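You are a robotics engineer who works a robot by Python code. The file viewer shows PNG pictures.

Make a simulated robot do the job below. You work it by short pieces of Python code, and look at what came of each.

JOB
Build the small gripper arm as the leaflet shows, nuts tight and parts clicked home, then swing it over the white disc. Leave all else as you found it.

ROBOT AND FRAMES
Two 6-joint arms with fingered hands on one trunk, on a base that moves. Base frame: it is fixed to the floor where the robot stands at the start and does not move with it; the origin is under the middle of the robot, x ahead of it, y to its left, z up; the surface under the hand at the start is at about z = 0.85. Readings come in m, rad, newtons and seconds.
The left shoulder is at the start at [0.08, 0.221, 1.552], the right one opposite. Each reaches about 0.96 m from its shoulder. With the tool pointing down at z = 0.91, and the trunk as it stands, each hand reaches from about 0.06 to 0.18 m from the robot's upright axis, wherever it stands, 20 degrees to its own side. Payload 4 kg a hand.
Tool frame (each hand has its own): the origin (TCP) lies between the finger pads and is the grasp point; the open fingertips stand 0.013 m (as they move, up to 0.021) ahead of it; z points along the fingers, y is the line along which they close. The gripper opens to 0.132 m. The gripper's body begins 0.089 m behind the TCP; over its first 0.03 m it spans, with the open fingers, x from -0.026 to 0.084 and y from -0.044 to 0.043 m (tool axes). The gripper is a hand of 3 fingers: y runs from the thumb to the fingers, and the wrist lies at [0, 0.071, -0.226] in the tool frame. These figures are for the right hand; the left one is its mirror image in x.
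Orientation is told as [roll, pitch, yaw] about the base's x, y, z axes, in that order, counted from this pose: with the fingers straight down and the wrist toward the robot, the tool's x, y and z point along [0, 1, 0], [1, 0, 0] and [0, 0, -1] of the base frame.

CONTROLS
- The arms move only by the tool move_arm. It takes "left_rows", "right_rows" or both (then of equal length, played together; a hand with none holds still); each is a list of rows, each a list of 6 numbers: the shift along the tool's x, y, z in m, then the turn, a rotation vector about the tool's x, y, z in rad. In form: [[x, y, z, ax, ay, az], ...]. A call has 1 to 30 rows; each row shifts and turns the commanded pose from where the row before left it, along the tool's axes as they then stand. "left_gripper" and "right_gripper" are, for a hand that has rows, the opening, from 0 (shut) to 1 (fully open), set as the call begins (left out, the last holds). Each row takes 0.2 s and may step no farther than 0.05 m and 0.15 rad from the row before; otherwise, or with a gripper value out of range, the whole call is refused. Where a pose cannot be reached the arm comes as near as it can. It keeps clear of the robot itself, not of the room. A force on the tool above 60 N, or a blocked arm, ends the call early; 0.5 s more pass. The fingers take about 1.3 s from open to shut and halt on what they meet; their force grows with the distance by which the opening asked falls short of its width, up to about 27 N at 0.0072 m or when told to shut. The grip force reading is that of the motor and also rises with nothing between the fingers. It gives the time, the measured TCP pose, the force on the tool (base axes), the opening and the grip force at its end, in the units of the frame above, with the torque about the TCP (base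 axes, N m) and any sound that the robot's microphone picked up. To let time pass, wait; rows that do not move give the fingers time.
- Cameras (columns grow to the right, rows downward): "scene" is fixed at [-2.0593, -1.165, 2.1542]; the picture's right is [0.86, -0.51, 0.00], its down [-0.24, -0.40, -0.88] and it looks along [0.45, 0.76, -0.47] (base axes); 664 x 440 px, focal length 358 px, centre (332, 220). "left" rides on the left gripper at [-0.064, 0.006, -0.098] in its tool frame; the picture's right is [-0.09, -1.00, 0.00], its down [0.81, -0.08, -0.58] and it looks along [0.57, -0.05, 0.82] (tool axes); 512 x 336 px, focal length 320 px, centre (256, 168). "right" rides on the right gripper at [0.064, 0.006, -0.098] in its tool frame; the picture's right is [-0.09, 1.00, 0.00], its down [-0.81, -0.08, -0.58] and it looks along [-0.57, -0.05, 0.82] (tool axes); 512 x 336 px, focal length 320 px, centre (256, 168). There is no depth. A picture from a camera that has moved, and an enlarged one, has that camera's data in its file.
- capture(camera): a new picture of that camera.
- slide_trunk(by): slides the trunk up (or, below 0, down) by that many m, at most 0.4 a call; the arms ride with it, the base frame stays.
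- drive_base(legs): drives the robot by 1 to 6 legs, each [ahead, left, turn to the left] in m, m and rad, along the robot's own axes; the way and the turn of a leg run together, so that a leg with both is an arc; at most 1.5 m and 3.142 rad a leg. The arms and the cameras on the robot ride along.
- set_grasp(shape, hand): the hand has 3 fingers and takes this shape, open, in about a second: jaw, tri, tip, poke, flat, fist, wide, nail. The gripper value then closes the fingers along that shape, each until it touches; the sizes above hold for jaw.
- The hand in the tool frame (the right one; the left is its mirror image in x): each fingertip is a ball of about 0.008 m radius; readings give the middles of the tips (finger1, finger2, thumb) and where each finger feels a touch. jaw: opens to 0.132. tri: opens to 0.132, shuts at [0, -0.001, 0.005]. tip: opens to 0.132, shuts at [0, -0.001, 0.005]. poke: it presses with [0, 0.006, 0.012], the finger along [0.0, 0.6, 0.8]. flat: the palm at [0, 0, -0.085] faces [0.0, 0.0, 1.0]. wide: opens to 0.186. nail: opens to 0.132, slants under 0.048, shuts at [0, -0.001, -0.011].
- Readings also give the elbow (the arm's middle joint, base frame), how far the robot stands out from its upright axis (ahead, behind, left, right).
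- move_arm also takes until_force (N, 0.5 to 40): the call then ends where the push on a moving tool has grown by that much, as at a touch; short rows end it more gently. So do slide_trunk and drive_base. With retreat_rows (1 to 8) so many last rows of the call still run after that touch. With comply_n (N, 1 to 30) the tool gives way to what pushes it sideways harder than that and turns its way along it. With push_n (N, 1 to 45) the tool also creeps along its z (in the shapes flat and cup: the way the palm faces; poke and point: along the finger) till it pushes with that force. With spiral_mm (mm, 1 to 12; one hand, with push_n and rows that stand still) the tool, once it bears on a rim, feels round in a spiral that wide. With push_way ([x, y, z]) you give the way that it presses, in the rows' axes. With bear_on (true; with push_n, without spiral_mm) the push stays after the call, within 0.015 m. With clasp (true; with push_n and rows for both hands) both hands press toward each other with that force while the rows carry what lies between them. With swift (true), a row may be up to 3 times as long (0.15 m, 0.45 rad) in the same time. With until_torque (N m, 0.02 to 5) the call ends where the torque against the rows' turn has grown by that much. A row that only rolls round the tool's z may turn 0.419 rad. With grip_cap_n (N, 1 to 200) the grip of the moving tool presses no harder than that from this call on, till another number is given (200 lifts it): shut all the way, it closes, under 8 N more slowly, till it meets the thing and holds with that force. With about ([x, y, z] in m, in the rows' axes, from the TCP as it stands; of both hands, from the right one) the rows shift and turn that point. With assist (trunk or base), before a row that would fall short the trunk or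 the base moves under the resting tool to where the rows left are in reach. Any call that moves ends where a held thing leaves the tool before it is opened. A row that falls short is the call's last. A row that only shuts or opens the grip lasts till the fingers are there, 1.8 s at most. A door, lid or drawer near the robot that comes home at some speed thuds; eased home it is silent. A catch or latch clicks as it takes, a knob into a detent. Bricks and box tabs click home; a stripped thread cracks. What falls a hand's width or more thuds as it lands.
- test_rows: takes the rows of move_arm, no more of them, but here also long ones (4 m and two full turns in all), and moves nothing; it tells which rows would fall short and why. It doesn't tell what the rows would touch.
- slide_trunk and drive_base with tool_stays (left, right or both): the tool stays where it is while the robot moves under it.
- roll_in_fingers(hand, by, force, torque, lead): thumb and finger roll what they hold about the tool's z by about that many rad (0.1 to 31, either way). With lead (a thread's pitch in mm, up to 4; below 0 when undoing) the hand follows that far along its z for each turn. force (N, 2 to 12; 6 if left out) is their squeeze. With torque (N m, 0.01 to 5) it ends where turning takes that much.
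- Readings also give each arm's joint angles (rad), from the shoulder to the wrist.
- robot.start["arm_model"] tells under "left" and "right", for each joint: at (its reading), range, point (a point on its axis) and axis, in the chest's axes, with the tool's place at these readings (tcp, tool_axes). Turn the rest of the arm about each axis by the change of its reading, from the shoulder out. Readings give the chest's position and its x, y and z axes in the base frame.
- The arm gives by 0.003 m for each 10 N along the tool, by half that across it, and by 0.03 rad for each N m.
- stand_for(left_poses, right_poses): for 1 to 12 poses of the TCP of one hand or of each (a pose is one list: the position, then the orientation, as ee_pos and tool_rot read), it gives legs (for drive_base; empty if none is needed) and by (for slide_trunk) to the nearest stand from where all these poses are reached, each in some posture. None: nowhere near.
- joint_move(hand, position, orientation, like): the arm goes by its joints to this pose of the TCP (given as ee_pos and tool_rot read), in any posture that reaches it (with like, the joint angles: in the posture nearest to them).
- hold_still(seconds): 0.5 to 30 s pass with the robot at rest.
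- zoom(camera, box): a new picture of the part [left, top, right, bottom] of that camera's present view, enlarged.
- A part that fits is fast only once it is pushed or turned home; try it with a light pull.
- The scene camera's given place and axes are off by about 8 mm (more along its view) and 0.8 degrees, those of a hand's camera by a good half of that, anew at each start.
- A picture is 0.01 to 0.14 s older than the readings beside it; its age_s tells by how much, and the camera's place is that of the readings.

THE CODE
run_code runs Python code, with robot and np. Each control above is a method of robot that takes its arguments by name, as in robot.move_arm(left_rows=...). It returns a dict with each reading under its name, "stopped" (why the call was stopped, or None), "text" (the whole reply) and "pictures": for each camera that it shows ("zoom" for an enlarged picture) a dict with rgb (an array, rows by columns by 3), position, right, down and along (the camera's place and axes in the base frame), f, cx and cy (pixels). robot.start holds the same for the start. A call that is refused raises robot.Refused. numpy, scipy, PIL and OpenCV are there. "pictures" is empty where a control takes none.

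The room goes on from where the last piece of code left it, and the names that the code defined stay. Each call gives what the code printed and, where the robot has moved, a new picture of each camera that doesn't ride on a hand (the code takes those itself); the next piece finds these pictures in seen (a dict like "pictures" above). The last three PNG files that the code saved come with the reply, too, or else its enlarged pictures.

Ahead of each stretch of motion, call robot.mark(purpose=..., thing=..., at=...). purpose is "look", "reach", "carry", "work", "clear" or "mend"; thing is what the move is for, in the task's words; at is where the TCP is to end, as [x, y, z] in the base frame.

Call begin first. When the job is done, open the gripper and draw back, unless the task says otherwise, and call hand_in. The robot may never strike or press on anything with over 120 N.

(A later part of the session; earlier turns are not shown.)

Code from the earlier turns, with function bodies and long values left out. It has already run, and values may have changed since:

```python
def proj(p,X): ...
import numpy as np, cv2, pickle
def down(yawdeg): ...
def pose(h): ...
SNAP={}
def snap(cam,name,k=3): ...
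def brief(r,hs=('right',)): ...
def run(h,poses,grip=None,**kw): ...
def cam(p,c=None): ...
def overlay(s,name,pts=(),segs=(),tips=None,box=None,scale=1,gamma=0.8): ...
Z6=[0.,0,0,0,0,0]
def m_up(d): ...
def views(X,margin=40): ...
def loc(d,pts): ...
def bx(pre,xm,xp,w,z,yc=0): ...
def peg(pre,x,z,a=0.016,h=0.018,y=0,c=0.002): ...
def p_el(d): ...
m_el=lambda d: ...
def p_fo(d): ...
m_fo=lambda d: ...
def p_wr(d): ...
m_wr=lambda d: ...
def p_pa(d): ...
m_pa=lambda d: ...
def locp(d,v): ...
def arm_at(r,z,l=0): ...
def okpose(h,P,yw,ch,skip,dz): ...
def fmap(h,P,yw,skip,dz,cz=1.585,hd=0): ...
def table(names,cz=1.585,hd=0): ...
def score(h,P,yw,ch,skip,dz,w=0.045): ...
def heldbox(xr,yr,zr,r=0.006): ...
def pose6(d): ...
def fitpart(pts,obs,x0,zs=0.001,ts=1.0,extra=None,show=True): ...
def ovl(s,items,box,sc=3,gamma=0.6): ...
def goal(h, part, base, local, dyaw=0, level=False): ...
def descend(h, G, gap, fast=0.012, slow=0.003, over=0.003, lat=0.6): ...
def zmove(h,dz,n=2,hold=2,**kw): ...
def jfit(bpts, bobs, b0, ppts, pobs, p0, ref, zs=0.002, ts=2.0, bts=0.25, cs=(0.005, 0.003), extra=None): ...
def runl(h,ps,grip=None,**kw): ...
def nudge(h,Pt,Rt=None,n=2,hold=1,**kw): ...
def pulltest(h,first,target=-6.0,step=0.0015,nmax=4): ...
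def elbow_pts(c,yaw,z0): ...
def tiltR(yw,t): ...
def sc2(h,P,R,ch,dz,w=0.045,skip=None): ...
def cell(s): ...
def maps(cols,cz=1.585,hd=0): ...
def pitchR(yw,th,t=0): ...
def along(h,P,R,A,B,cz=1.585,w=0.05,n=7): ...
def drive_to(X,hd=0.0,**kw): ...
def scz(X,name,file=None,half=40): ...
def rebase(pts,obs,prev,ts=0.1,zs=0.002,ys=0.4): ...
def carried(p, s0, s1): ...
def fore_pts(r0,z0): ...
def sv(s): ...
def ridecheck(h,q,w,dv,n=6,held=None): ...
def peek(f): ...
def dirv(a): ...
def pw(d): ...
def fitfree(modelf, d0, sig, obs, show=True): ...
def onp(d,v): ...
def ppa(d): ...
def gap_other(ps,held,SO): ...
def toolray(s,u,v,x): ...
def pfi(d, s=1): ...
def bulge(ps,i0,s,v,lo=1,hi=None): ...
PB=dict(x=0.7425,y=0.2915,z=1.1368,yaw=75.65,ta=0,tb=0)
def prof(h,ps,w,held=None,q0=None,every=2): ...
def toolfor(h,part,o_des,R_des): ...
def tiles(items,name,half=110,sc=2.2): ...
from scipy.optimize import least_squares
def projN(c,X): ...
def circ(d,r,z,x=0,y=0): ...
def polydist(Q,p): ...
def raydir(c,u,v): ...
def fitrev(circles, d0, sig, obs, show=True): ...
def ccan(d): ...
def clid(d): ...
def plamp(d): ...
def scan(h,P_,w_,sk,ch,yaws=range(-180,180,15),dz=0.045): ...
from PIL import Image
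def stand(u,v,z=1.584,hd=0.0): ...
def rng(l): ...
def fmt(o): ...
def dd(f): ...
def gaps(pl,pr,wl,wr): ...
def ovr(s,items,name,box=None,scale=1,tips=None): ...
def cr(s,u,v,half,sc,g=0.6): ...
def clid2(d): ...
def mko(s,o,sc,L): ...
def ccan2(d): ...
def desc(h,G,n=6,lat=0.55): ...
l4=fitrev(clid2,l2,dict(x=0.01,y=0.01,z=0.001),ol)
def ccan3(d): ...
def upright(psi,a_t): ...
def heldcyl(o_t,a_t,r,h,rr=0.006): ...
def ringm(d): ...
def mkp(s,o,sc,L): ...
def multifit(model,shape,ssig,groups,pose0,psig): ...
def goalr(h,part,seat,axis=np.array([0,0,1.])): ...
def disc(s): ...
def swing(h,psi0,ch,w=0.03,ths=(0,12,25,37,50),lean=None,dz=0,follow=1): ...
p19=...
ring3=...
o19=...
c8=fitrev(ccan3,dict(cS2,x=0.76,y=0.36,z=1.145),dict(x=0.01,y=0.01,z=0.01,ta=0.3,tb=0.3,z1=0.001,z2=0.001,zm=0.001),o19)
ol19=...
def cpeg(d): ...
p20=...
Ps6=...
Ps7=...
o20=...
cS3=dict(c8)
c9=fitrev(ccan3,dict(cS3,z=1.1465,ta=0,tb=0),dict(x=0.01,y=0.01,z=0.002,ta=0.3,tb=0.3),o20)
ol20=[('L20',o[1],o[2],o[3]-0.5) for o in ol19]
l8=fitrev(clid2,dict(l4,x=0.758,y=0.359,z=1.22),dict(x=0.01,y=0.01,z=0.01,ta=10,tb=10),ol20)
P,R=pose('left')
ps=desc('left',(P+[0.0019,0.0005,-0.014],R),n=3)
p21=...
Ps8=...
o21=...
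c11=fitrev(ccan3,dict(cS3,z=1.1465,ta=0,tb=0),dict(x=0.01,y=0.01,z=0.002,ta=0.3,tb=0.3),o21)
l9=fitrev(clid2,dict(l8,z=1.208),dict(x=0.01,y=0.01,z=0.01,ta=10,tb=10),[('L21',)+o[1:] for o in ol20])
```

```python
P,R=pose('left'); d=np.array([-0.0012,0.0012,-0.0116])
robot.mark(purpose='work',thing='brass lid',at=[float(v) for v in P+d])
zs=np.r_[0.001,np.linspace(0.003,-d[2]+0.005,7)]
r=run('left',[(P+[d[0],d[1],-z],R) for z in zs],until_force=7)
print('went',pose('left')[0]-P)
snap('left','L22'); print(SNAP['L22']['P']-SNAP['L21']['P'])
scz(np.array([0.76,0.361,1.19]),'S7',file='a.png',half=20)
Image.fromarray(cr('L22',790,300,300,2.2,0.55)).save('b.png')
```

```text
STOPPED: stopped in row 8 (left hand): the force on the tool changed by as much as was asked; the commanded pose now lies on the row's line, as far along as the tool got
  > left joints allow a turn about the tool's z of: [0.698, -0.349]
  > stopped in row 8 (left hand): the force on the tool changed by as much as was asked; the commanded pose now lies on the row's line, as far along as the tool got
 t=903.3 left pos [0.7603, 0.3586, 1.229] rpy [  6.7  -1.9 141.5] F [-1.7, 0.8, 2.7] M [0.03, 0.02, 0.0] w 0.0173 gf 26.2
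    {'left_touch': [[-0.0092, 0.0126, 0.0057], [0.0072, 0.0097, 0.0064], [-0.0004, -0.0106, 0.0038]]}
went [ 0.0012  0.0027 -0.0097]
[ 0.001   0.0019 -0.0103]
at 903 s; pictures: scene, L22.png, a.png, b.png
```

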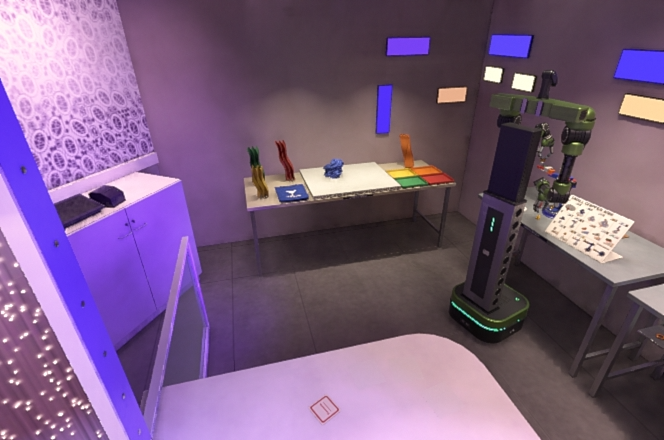

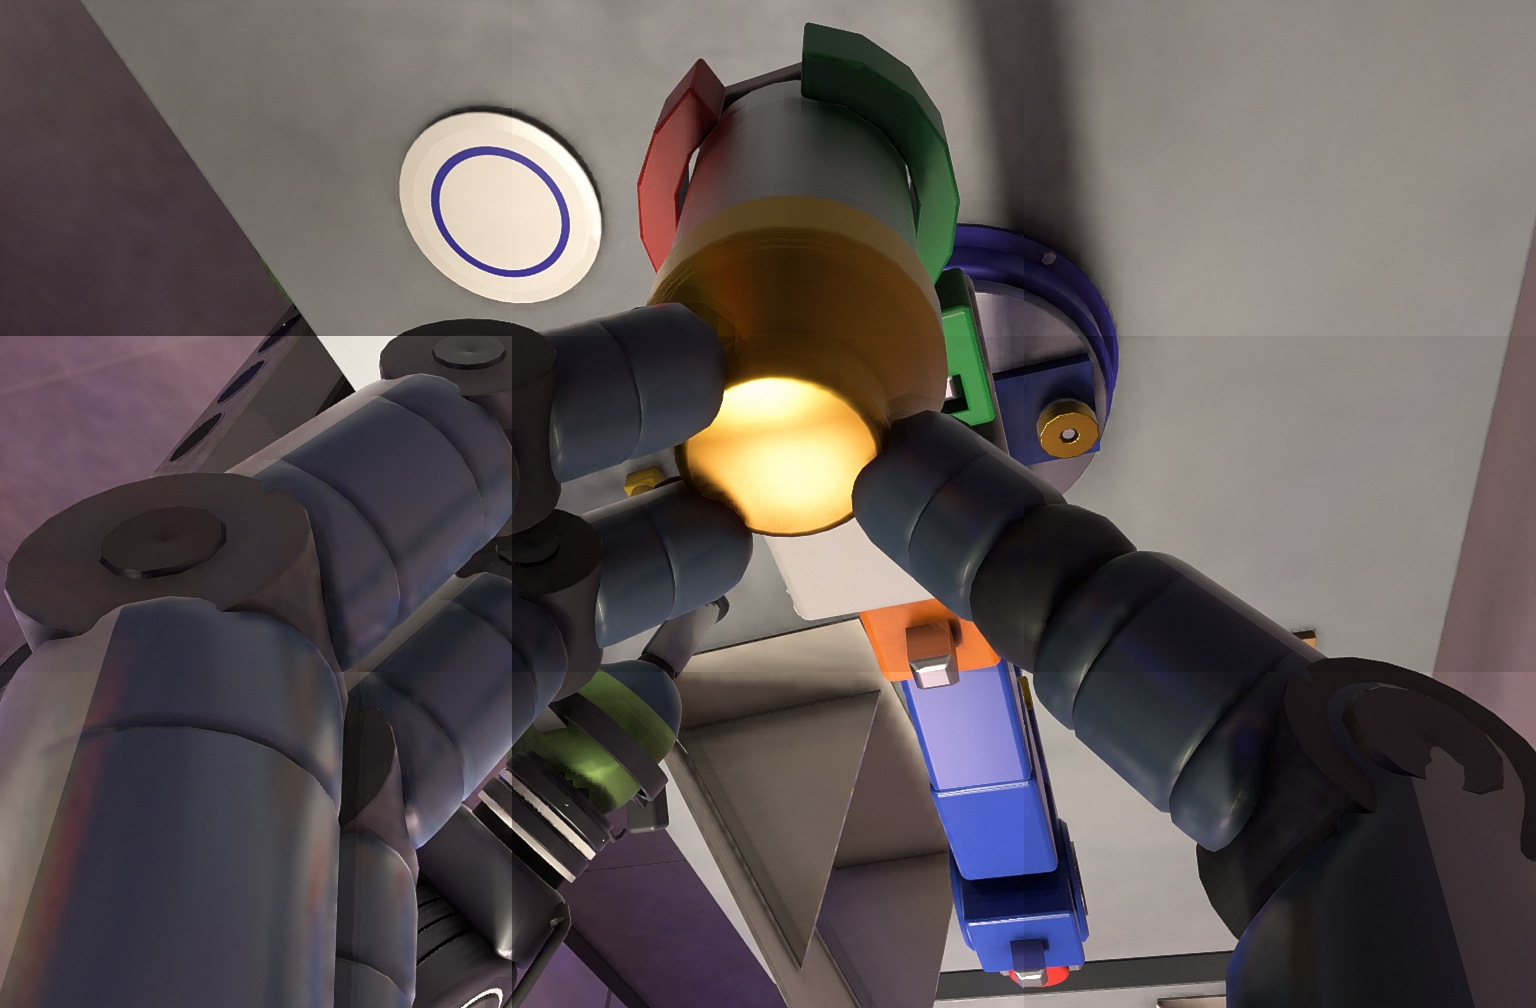

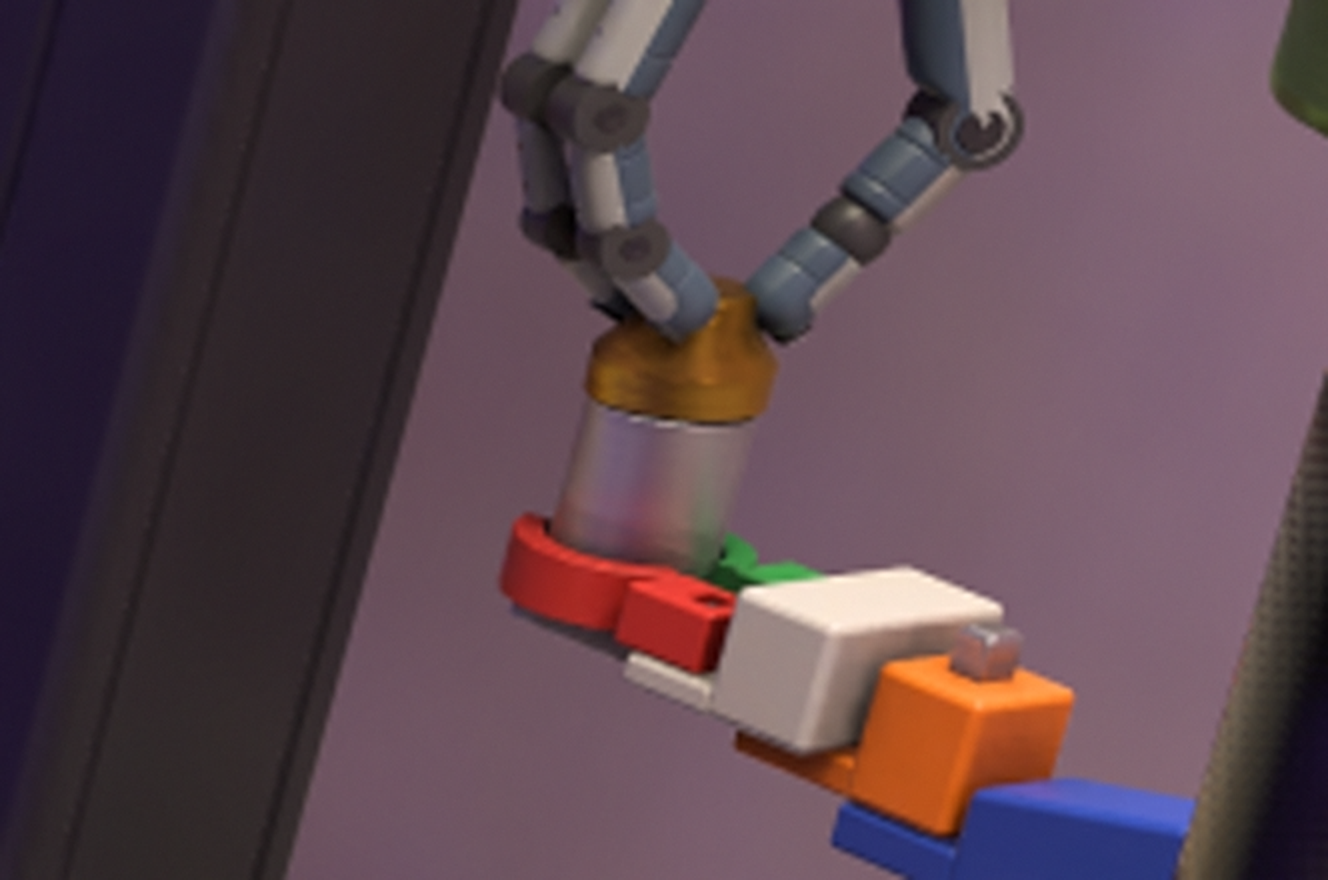

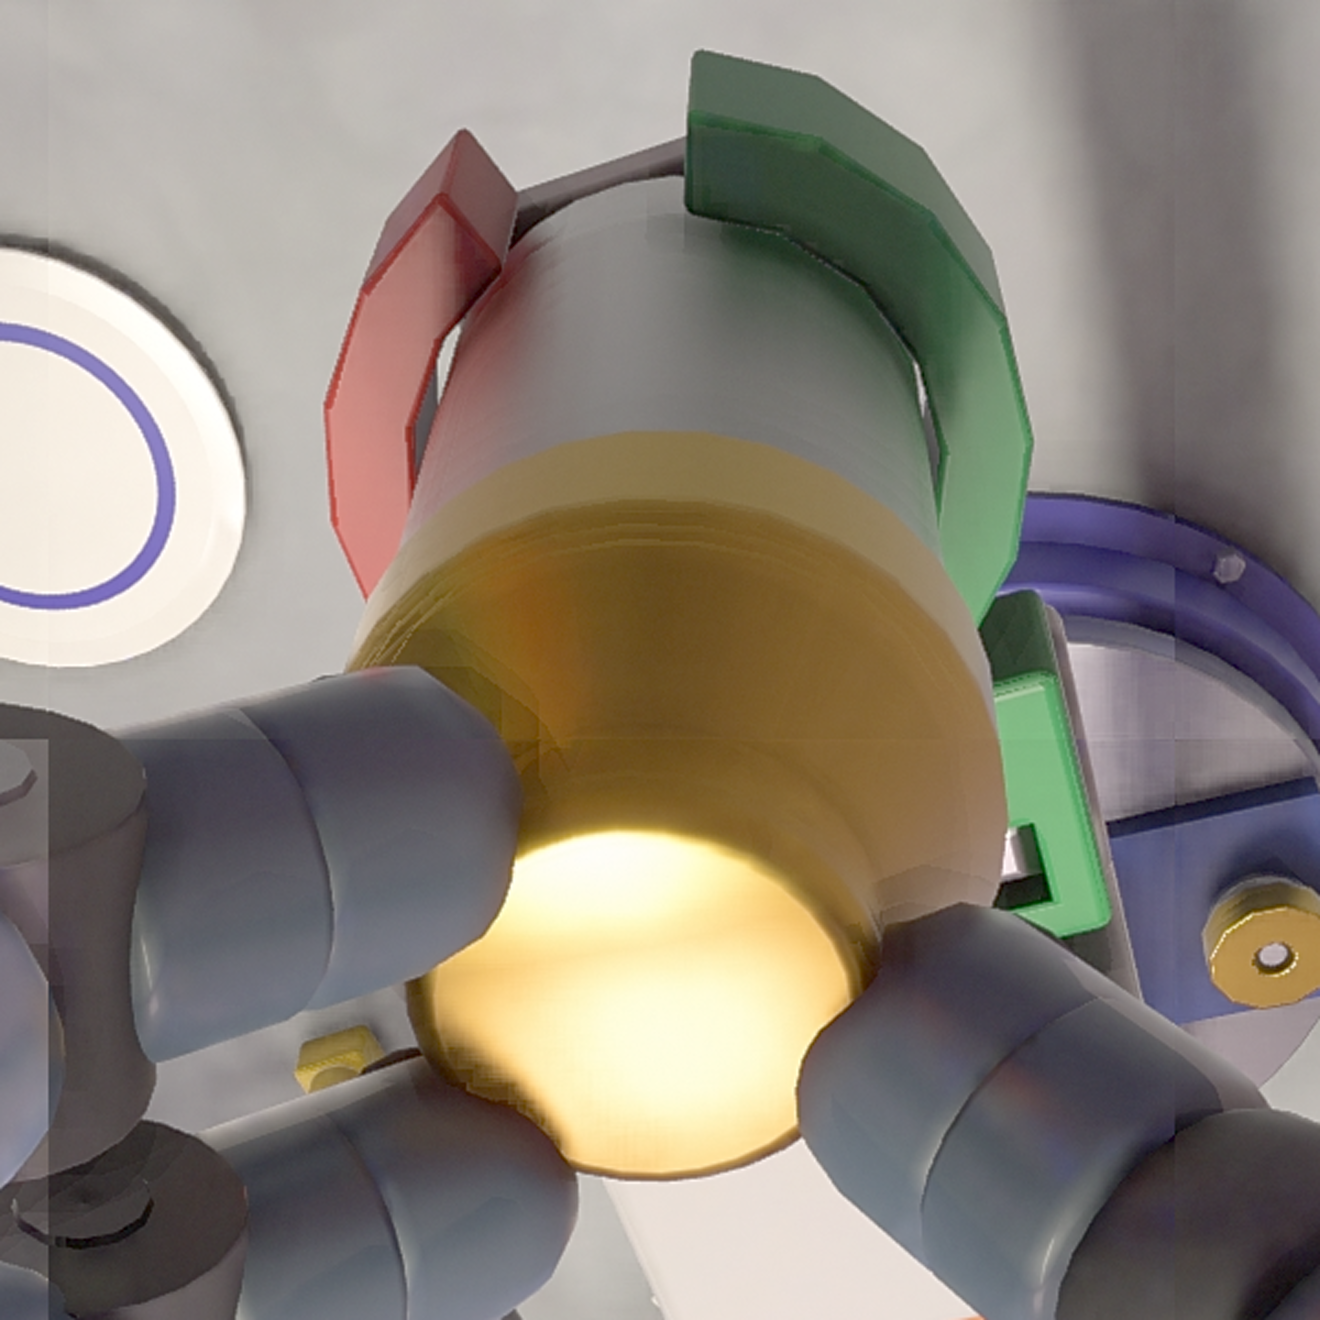

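```python
p22=mkp('L22',(490,0),2.2,dict(ro7=(443,193),ri7=(502,268),ro7b=(463,128),ro6=(362,291),ri6=(440,343),ro5=(323,406),ri5=(405,430),ro4=(331,526),gi7=(686,209),go7=(689,112),go7b=(695,50),gi6=(783,230),go6=(820,138),gi5=(866,286),go5=(928,212),go4=(1003,317),go3=(1033,443),gi3=(944,455),go2=(1018,560)))
_,Ps9=multifit(ringm,ring3,dict(zb=0.0001),[p22],dict(PB,x=0.742,y=0.29,z=1.137,yaw=75.9),dict(x=0.004,y=0.004,z=0.002,yaw=0.3,ta=0.3,tb=0.3))
ol22=mko('L22',(490,0),2.2,{'b':[(675,431),(570,444),(780,447),(945,562),(400,553)],'s':[(675,496),(525,523),(815,526),(1004,820)],'t':[(640,838),(435,990),(850,975),(660,1170),(765,872)],'side:k':[(407,990),(879,920)]})
l10=fitrev(clid2,dict(l9,z=1.197),dict(x=0.01,y=0.01,z=0.01,ta=10,tb=10),ol22)
for l,Pp in ((l8,Ps6[0]),(l9,Ps8[0]),(l10,Ps9[0])):
    o,Rm=pose6(l); ob,Rb=pose6(Pp); print('lid in palm',Rb.T@(o-ob),Rb.T@Rm[:,2])
z=robot.zoom(camera='scene',box=[float(v) for v in np.r_[proj(cam('S7'),np.array([0.76,0.361,1.19]))*0+0,0,0][:0]] or [530,150,566,174])
a=cr('S7',680,420,170,1,0.8); 
Image.fromarray(np.hstack([cv2.resize(SNAP['S6']['rgb'][200:600,480:880],None,fx=1.8,fy=1.8),cv2.resize(SNAP['S7']['rgb'][313:713,447:847],None,fx=1.8,fy=1.8)])).save('v.png'); print(SNAP['S7']['rgb'].shape)
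```

```text
{'zb': '0.0074(0.0001)'}
L22 {'x': 0.7424, 'y': 0.2894, 'z': 1.1385, 'yaw': 75.7903, 'ta': -0.6071, 'tb': -0.0018} rms 1.0 []
{'x': '0.7611(0.0001)', 'y': '0.3602(0.0002)', 'z': '1.1976(0.0004)', 'ta': '-0.6457(0.3062)', 'tb': '-0.8060(0.3211)'}
  res [-0.5 -0.8  0.5  0.3 -0.5  1.9 -0.6  2.7 -1.9 -0.1 -0.2 -0.9  1.  -0.4 -0.6 -0.2]
lid in palm [0.0712 0.0016 0.0839] [-0.0047  0.0001  1.    ]
lid in palm [ 0.0712 -0.0015  0.0696] [-0.0015 -0.0026  1.    ]
lid in palm [ 0.0726 -0.0009  0.0598] [-0.0028  0.0138  0.9999]
(880, 1328, 3)
at 903 s; pictures: v.png
```

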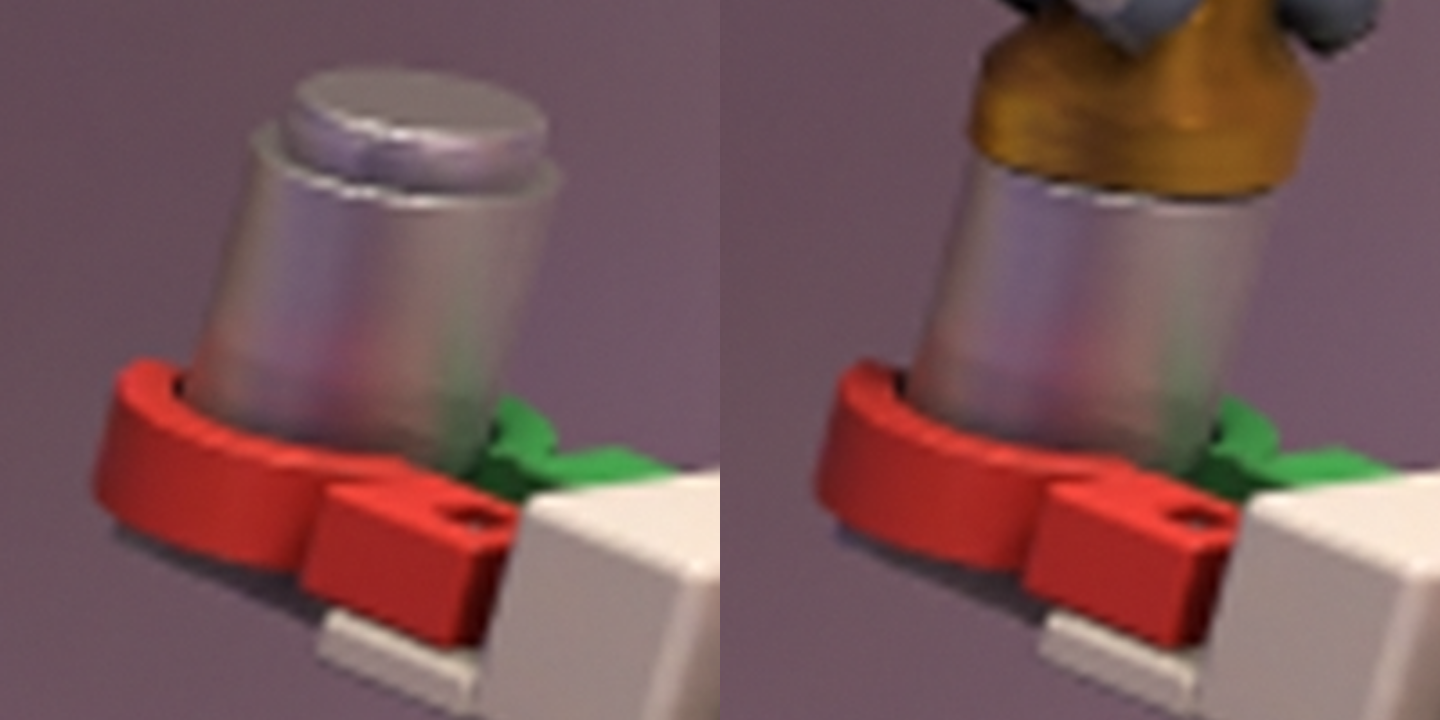

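```python
P,R=pose('left')
r=run('left',[(P+[0,0,-z],R) for z in (0.002,0.004,0.0055,0.007,0.0085)],until_force=7)
print('went',pose('left')[0]-P)
scz(np.array([0.76,0.361,1.19]),'S8',file='a.png',half=20)
```

```text
STOPPED: stopped in row 4 (left hand): the force on the tool changed by as much as was asked; the commanded pose now lies on the row's line, as far along as the tool got
  > left joints allow a turn about the tool's z of: [0.698, -0.349]
  > heard: snap
  > stopped in row 4 (left hand): the force on the tool changed by as much as was asked; the commanded pose now lies on the row's line, as far along as the tool got
 t=904.6 left pos [0.7595, 0.3583, 1.2278] rpy [  6.9  -2.  141.6] F [-2.7, -1.1, 2.2] M [0.11, 0.05, 0.03] w 0.0169 gf 27.3
    {'left_touch': [[-0.0095, 0.0148, 0.0056], [0.0071, 0.0102, 0.0056], [-0.0008, -0.0087, 0.0042]]}
went [-0.0008 -0.0003 -0.0012]
at 905 s; pictures: scene, a.png
```

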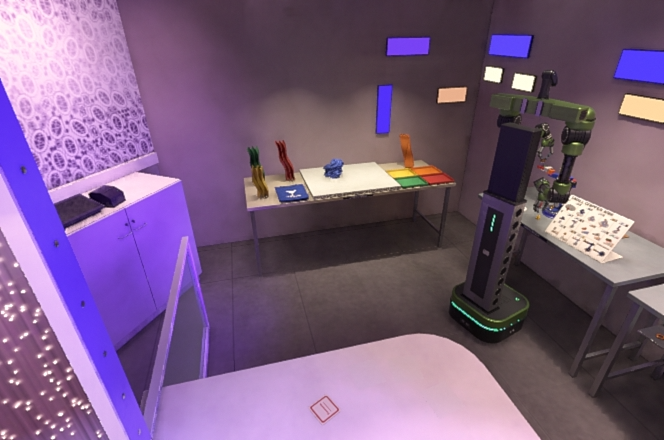

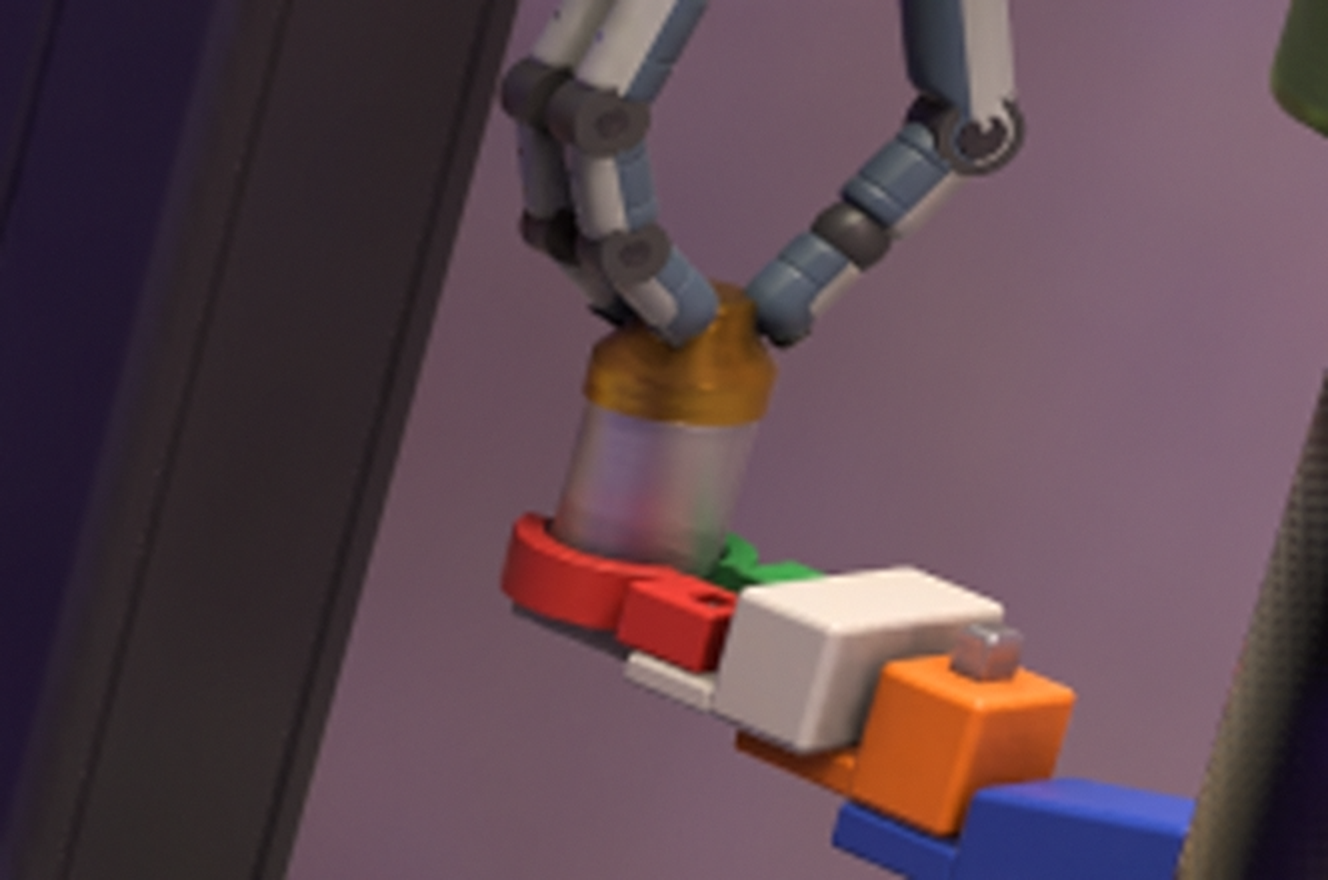

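```python
P0=pose('left')[0].copy()
r=zmove('left',0.0036,n=1,hold=3)
print(pose('left')[0]-P0)
```

```text
> left joints allow a turn about the tool's z of: [0.698, -0.349]
 t=905.5 left pos [0.7596, 0.3583, 1.229] rpy [  6.9  -2.  141.6] F [-1.1, -2.9, -3.0] M [0.03, 0.01, 0.01] w 0.0169 gf 27.3
    {'left_mean force': [-1.61, -2.95, -2.76], 'left_touch': [[-0.0095, 0.0132, 0.006], [0.0069, 0.01, 0.0053], [-0.0013, -0.0093, 0.0043]]}
[0.0001 0.     0.0012]
at 906 s; pictures: scene
```

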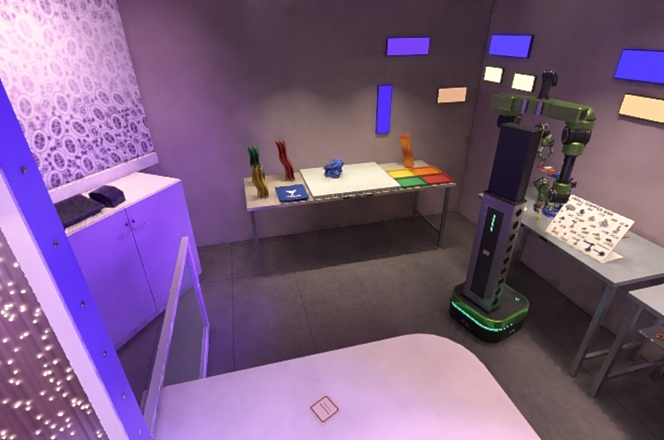

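```python
P,R=pose('left')
robot.mark(purpose='clear',thing='brass lid',at=[float(P[0]),float(P[1]),float(P[2]+0.03)])
r=brief(robot.move_arm(left_rows=[Z6]*3,left_gripper=0.044/0.132),('left',))
if r['left_width']>0.04 and abs(r['left_ft_force'][2])<1.5:
    P,R=pose('left')
    ps=[(P+[0,0,0.008],R),(P+[0,0,0.02],R),(P+[0,0,0.03],R)]
    r=run('left',ps)
scz(np.array([0.76,0.361,1.19]),'S9',file='a.png',half=20)
snap('right','R94')
Image.fromarray(cr('R94',750,285,110,6,0.8)).save('b.png')
print(SNAP['R94']['P'],pose('right')[0])
```

```text
> left joints allow a turn about the tool's z of: [0.698, -0.349]
 t=908.0 left pos [0.7594, 0.3587, 1.2286] rpy [  6.9  -1.8 141.6] F [0.1, -0.8, -0.8] M [0.01, 0.03, 0.03] w 0.0445 gf 0.0
    {'left_mean force': [-0.33, -0.44, -0.35]}
  > left joints allow a turn about the tool's z of: [0.524, -0.349]
 t=909.0 left pos [0.7584, 0.3589, 1.2609] rpy [  6.9  -1.8 141.6] F [0.2, 0.1, -0.6] M [-0.01, 0.01, -0.02] w 0.0445 gf 0.1
[0.502  0.1416 0.9239] [0.4999 0.1409 0.9244]
at 909 s; pictures: scene, a.png, R94.png, b.png
```

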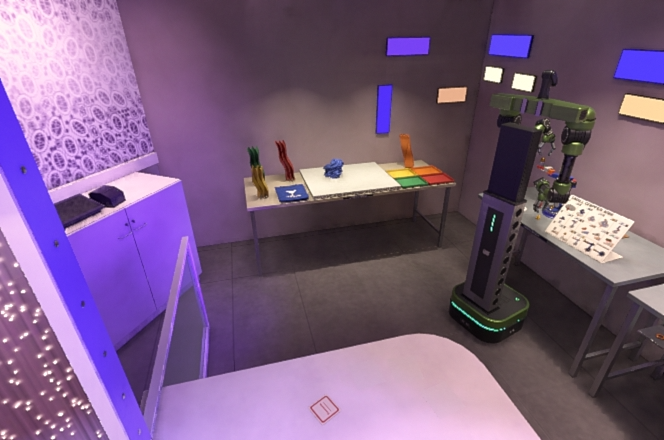

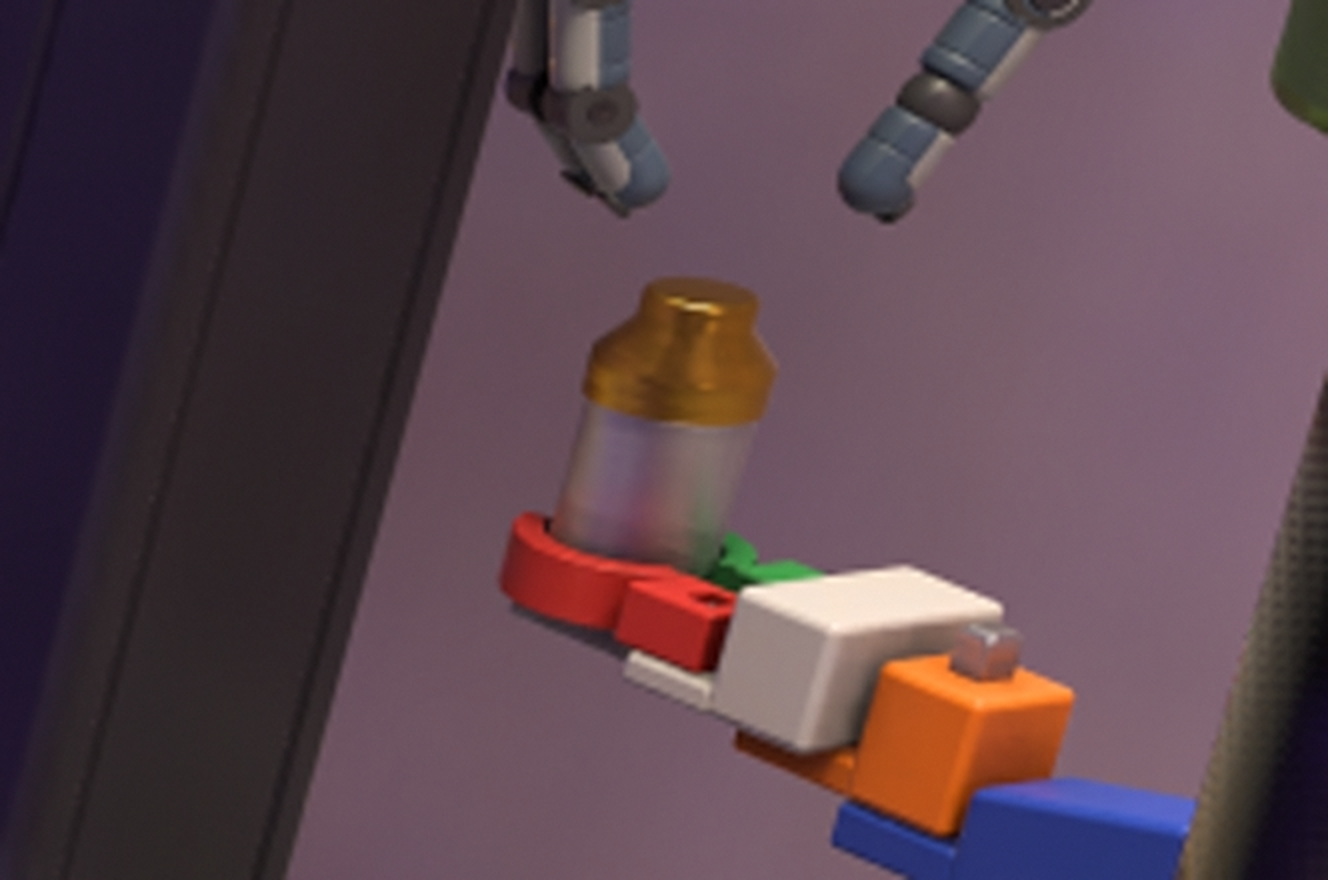

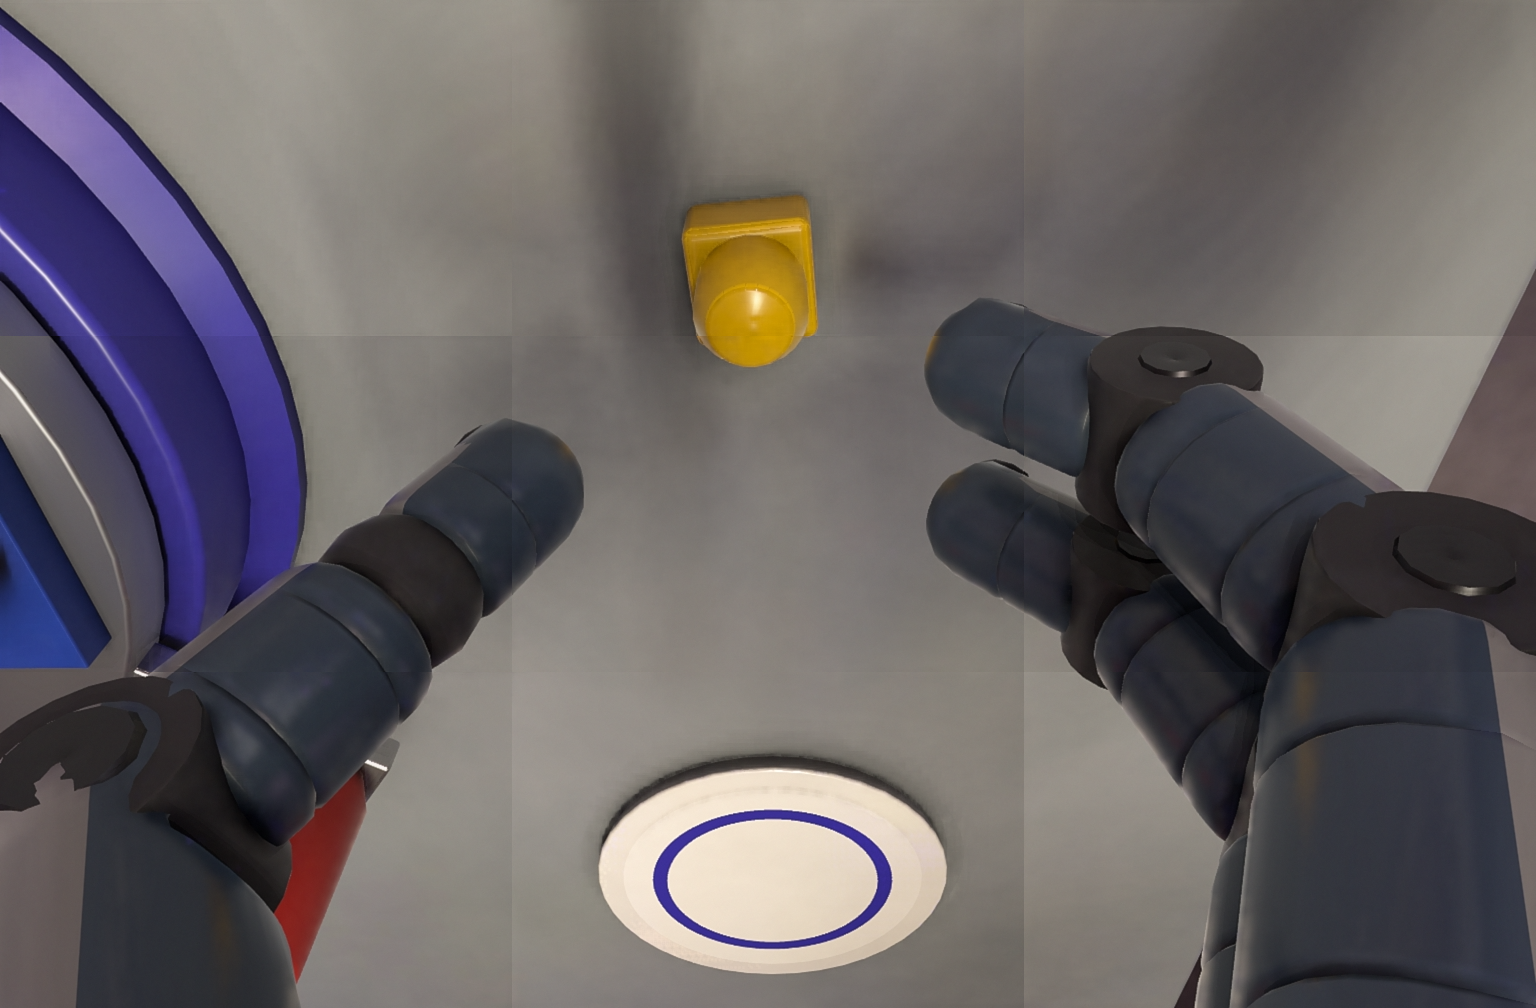

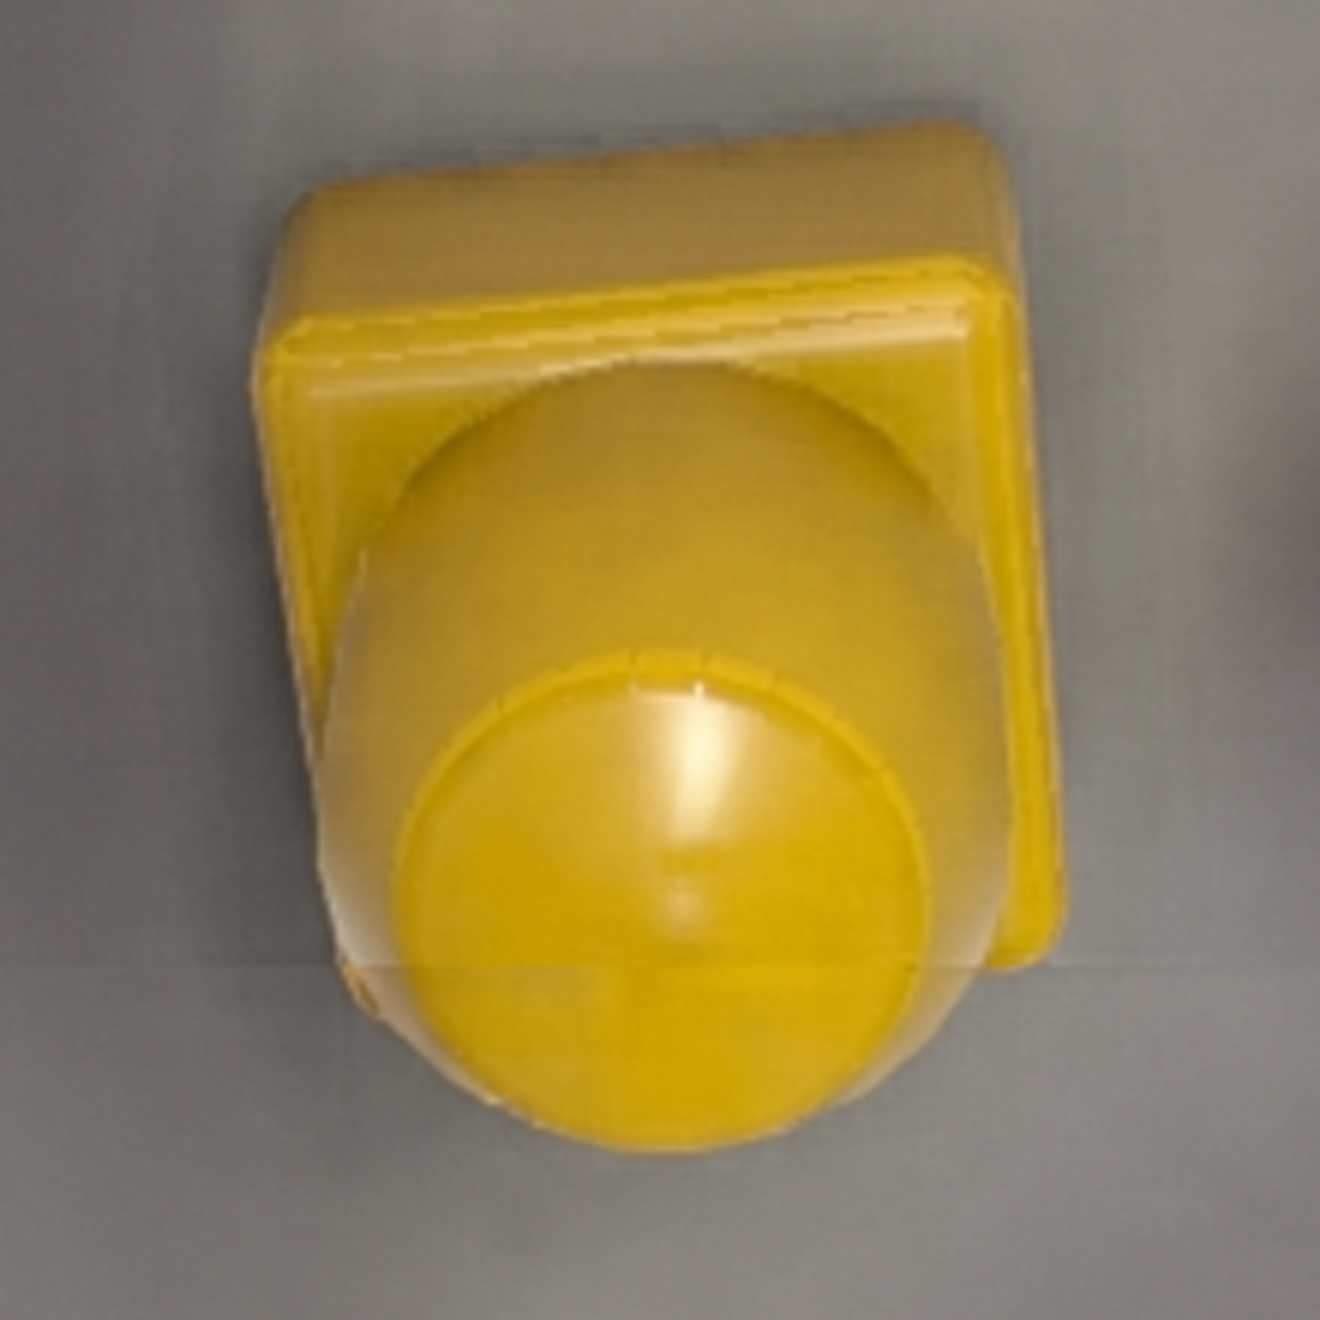

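```python
def lampm(d):
    a=d['a']/2; P={}
    for nx,sx in (('p',1),('m',-1)):
        for ny,sy in (('p',1),('m',-1)):
            P['b'+nx+ny]=np.array([sx*a,sy*a,0]); P['t'+nx+ny]=np.array([sx*a,sy*a,d['h1']]); P['s'+nx+ny]=np.array([sx*a,sy*a,d['h1']-0.001])
    P['c']=np.array([0,0,d['h2']]); P['cap']=(d['rt'],d['h2']); P['neck']=(d['rc'],d['h1'])
    return P
def resid(M,o,Rm,c,k,u,w):
    x=np.array([u,w])
    if '-' in k:
        A,B=[proj(c,o+Rm@M[j]) for j in k.split('-')]; t=(B-A)/np.linalg.norm(B-A); return [t[0]*(x-A)[1]-t[1]*(x-A)[0]]
    if isinstance(M[k],tuple):
        r_,z_=M[k]; ts=np.linspace(0,2*np.pi,121); C=np.array([proj(c,o+Rm@np.array([r_*np.cos(t),r_*np.sin(t),z_])) for t in ts[::4]])
        el=cv2.fitEllipse(C.astype(np.float32)); (cx_,cy_),(A,B),an=el; an=np.radians(an); v=x-[cx_,cy_]
        p=np.array([v@[np.cos(an),np.sin(an)]/(A/2),v@[-np.sin(an),np.cos(an)]/(B/2)]); n=np.linalg.norm(p)
        return [(n-1)/n*np.linalg.norm(v)]
    return list(proj(c,o+Rm@M[k])-x)
def gfit(model,d0,sig,obs,show=True):
    ks=list(sig); cams={o[0]:cam(o[0]) for o in obs}
    def mk(v): d=dict(d0); d.update({k:d0[k]+v[i]*sig[k] for i,k in enumerate(ks)}); return d
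    def rs(v):
        d=mk(v); M=model(d) if callable(model) else model; o,Rm=pose6(d); out=[]
        for s,k,u,w in obs: out+=resid(M,o,Rm,cams[s],k,u,w)
        return np.r_[out,v]
    def jac(v):
        f0=rs(v); return np.array([(rs(v+0.01*e)-rs(v-0.01*e))/0.02 for e in np.eye(len(v))]).T
    r_=least_squares(rs,np.zeros(len(ks)),jac=jac,loss='soft_l1',f_scale=2,max_nfev=30); d=mk(r_.x); sd=np.sqrt(np.diag(np.linalg.pinv(r_.jac.T@r_.jac)))
    if show: print({k:'%.4f(%.4f)'%(d[k],sd[i]*sig[k]) for i,k in enumerate(ks)}); print('  res',np.round(r_.fun[:-len(ks)],1))
    return d
oy=mko('R94',(640,175),6,{'bmm-bmp':[(330,185),(930,122)],'tmm-tmp':[(320,333),(950,272)],'smm-spm':[(253,390),(316,760)],'smp-spp':[(1027,350),(1066,900)],'spm-spp':[(1010,968)],'cap':[(665,650),(392,905),(933,905),(665,1153)],'neck':[(665,358)]})
LM0=dict(x=0.5025,y=0.1405,z=0.85,yaw=80,ta=0,tb=0,a=0.0213,h1=0.014,h2=0.034,rt=0.007,rc=0.0095)
y1=gfit(lampm,LM0,dict(x=0.01,y=0.01,z=0.0003,yaw=10,a=0.002,h1=0.002,h2=0.003,rt=0.002,rc=0.001),oy)
```

```text
{'x': '0.5031(0.0001)', 'y': '0.1407(0.0002)', 'z': '0.8500(0.0003)', 'yaw': '80.3422(0.4169)', 'a': '0.0218(0.0002)', 'h1': '0.0131(0.0005)', 'h2': '0.0292(0.0005)', 'rt': '0.0073(0.0001)', 'rc': '0.0093(0.0002)'}
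  res [ 0.3 -0.  -0.2  0.1  0.4 -0.3 -0.4  0.3 -0.1  0.3 -0.2 -0.2  0.1 -0. ]
at 909 s; pictures: none, as the robot has not moved
```

```python
P,R=pose('right'); off=P-SNAP['R94']['P']
Gy=(np.array([0.5031,0.1407,0.8662])+off*[1,1,0.5],down(170.3))
robot.mark(purpose='reach',thing='yellow lamp',at=[float(v) for v in Gy[0]])
ps=desc('right',Gy,n=7)
r=run('right',ps+[ps[-1]],grip=0.038/0.132)
snap('right','R95'); print(SNAP['R95']['P'])
def ovl(s,items,name,box=None,scale=1,gamma=0.8):
    segs=[]
    for M,d,loops in items:
        o,Rm=pose6(d)
        for L in loops:
            if isinstance(L,str):
                r_,z_=M[L]; segs.append([o+Rm@np.array([r_*np.cos(t),r_*np.sin(t),z_]) for t in np.linspace(0,2*np.pi,50)])
            else: segs.append([o+Rm@M[k] for k in L])
    overlay(s,name,segs=segs,box=box,scale=scale,gamma=gamma)
LL=[['bpp','bpm','bmm','bmp','bpp'],['tpp','tpm','tmm','tmp','tpp'],'cap']
ovl('R95',[(lampm(y1),y1,LL)],'a.png',box=(500,250,1050,700),scale=2.4)
Image.fromarray(cr('R95',765,490,150,4.4,0.8)).save('b.png')
```

```text
> right joints allow a turn about the tool's z of: [5.236, -0.698]
 t=910.8 right pos [0.5005, 0.1399, 0.8673] rpy [ -0.1  -0.2 170.5] F [-0.1, 0.8, -0.1] M [0.01, 0.0, 0.05] w 0.0376 gf 0.1
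[0.5021 0.1387 0.8666]
at 911 s; pictures: scene, R95.png, a.png, b.png
```

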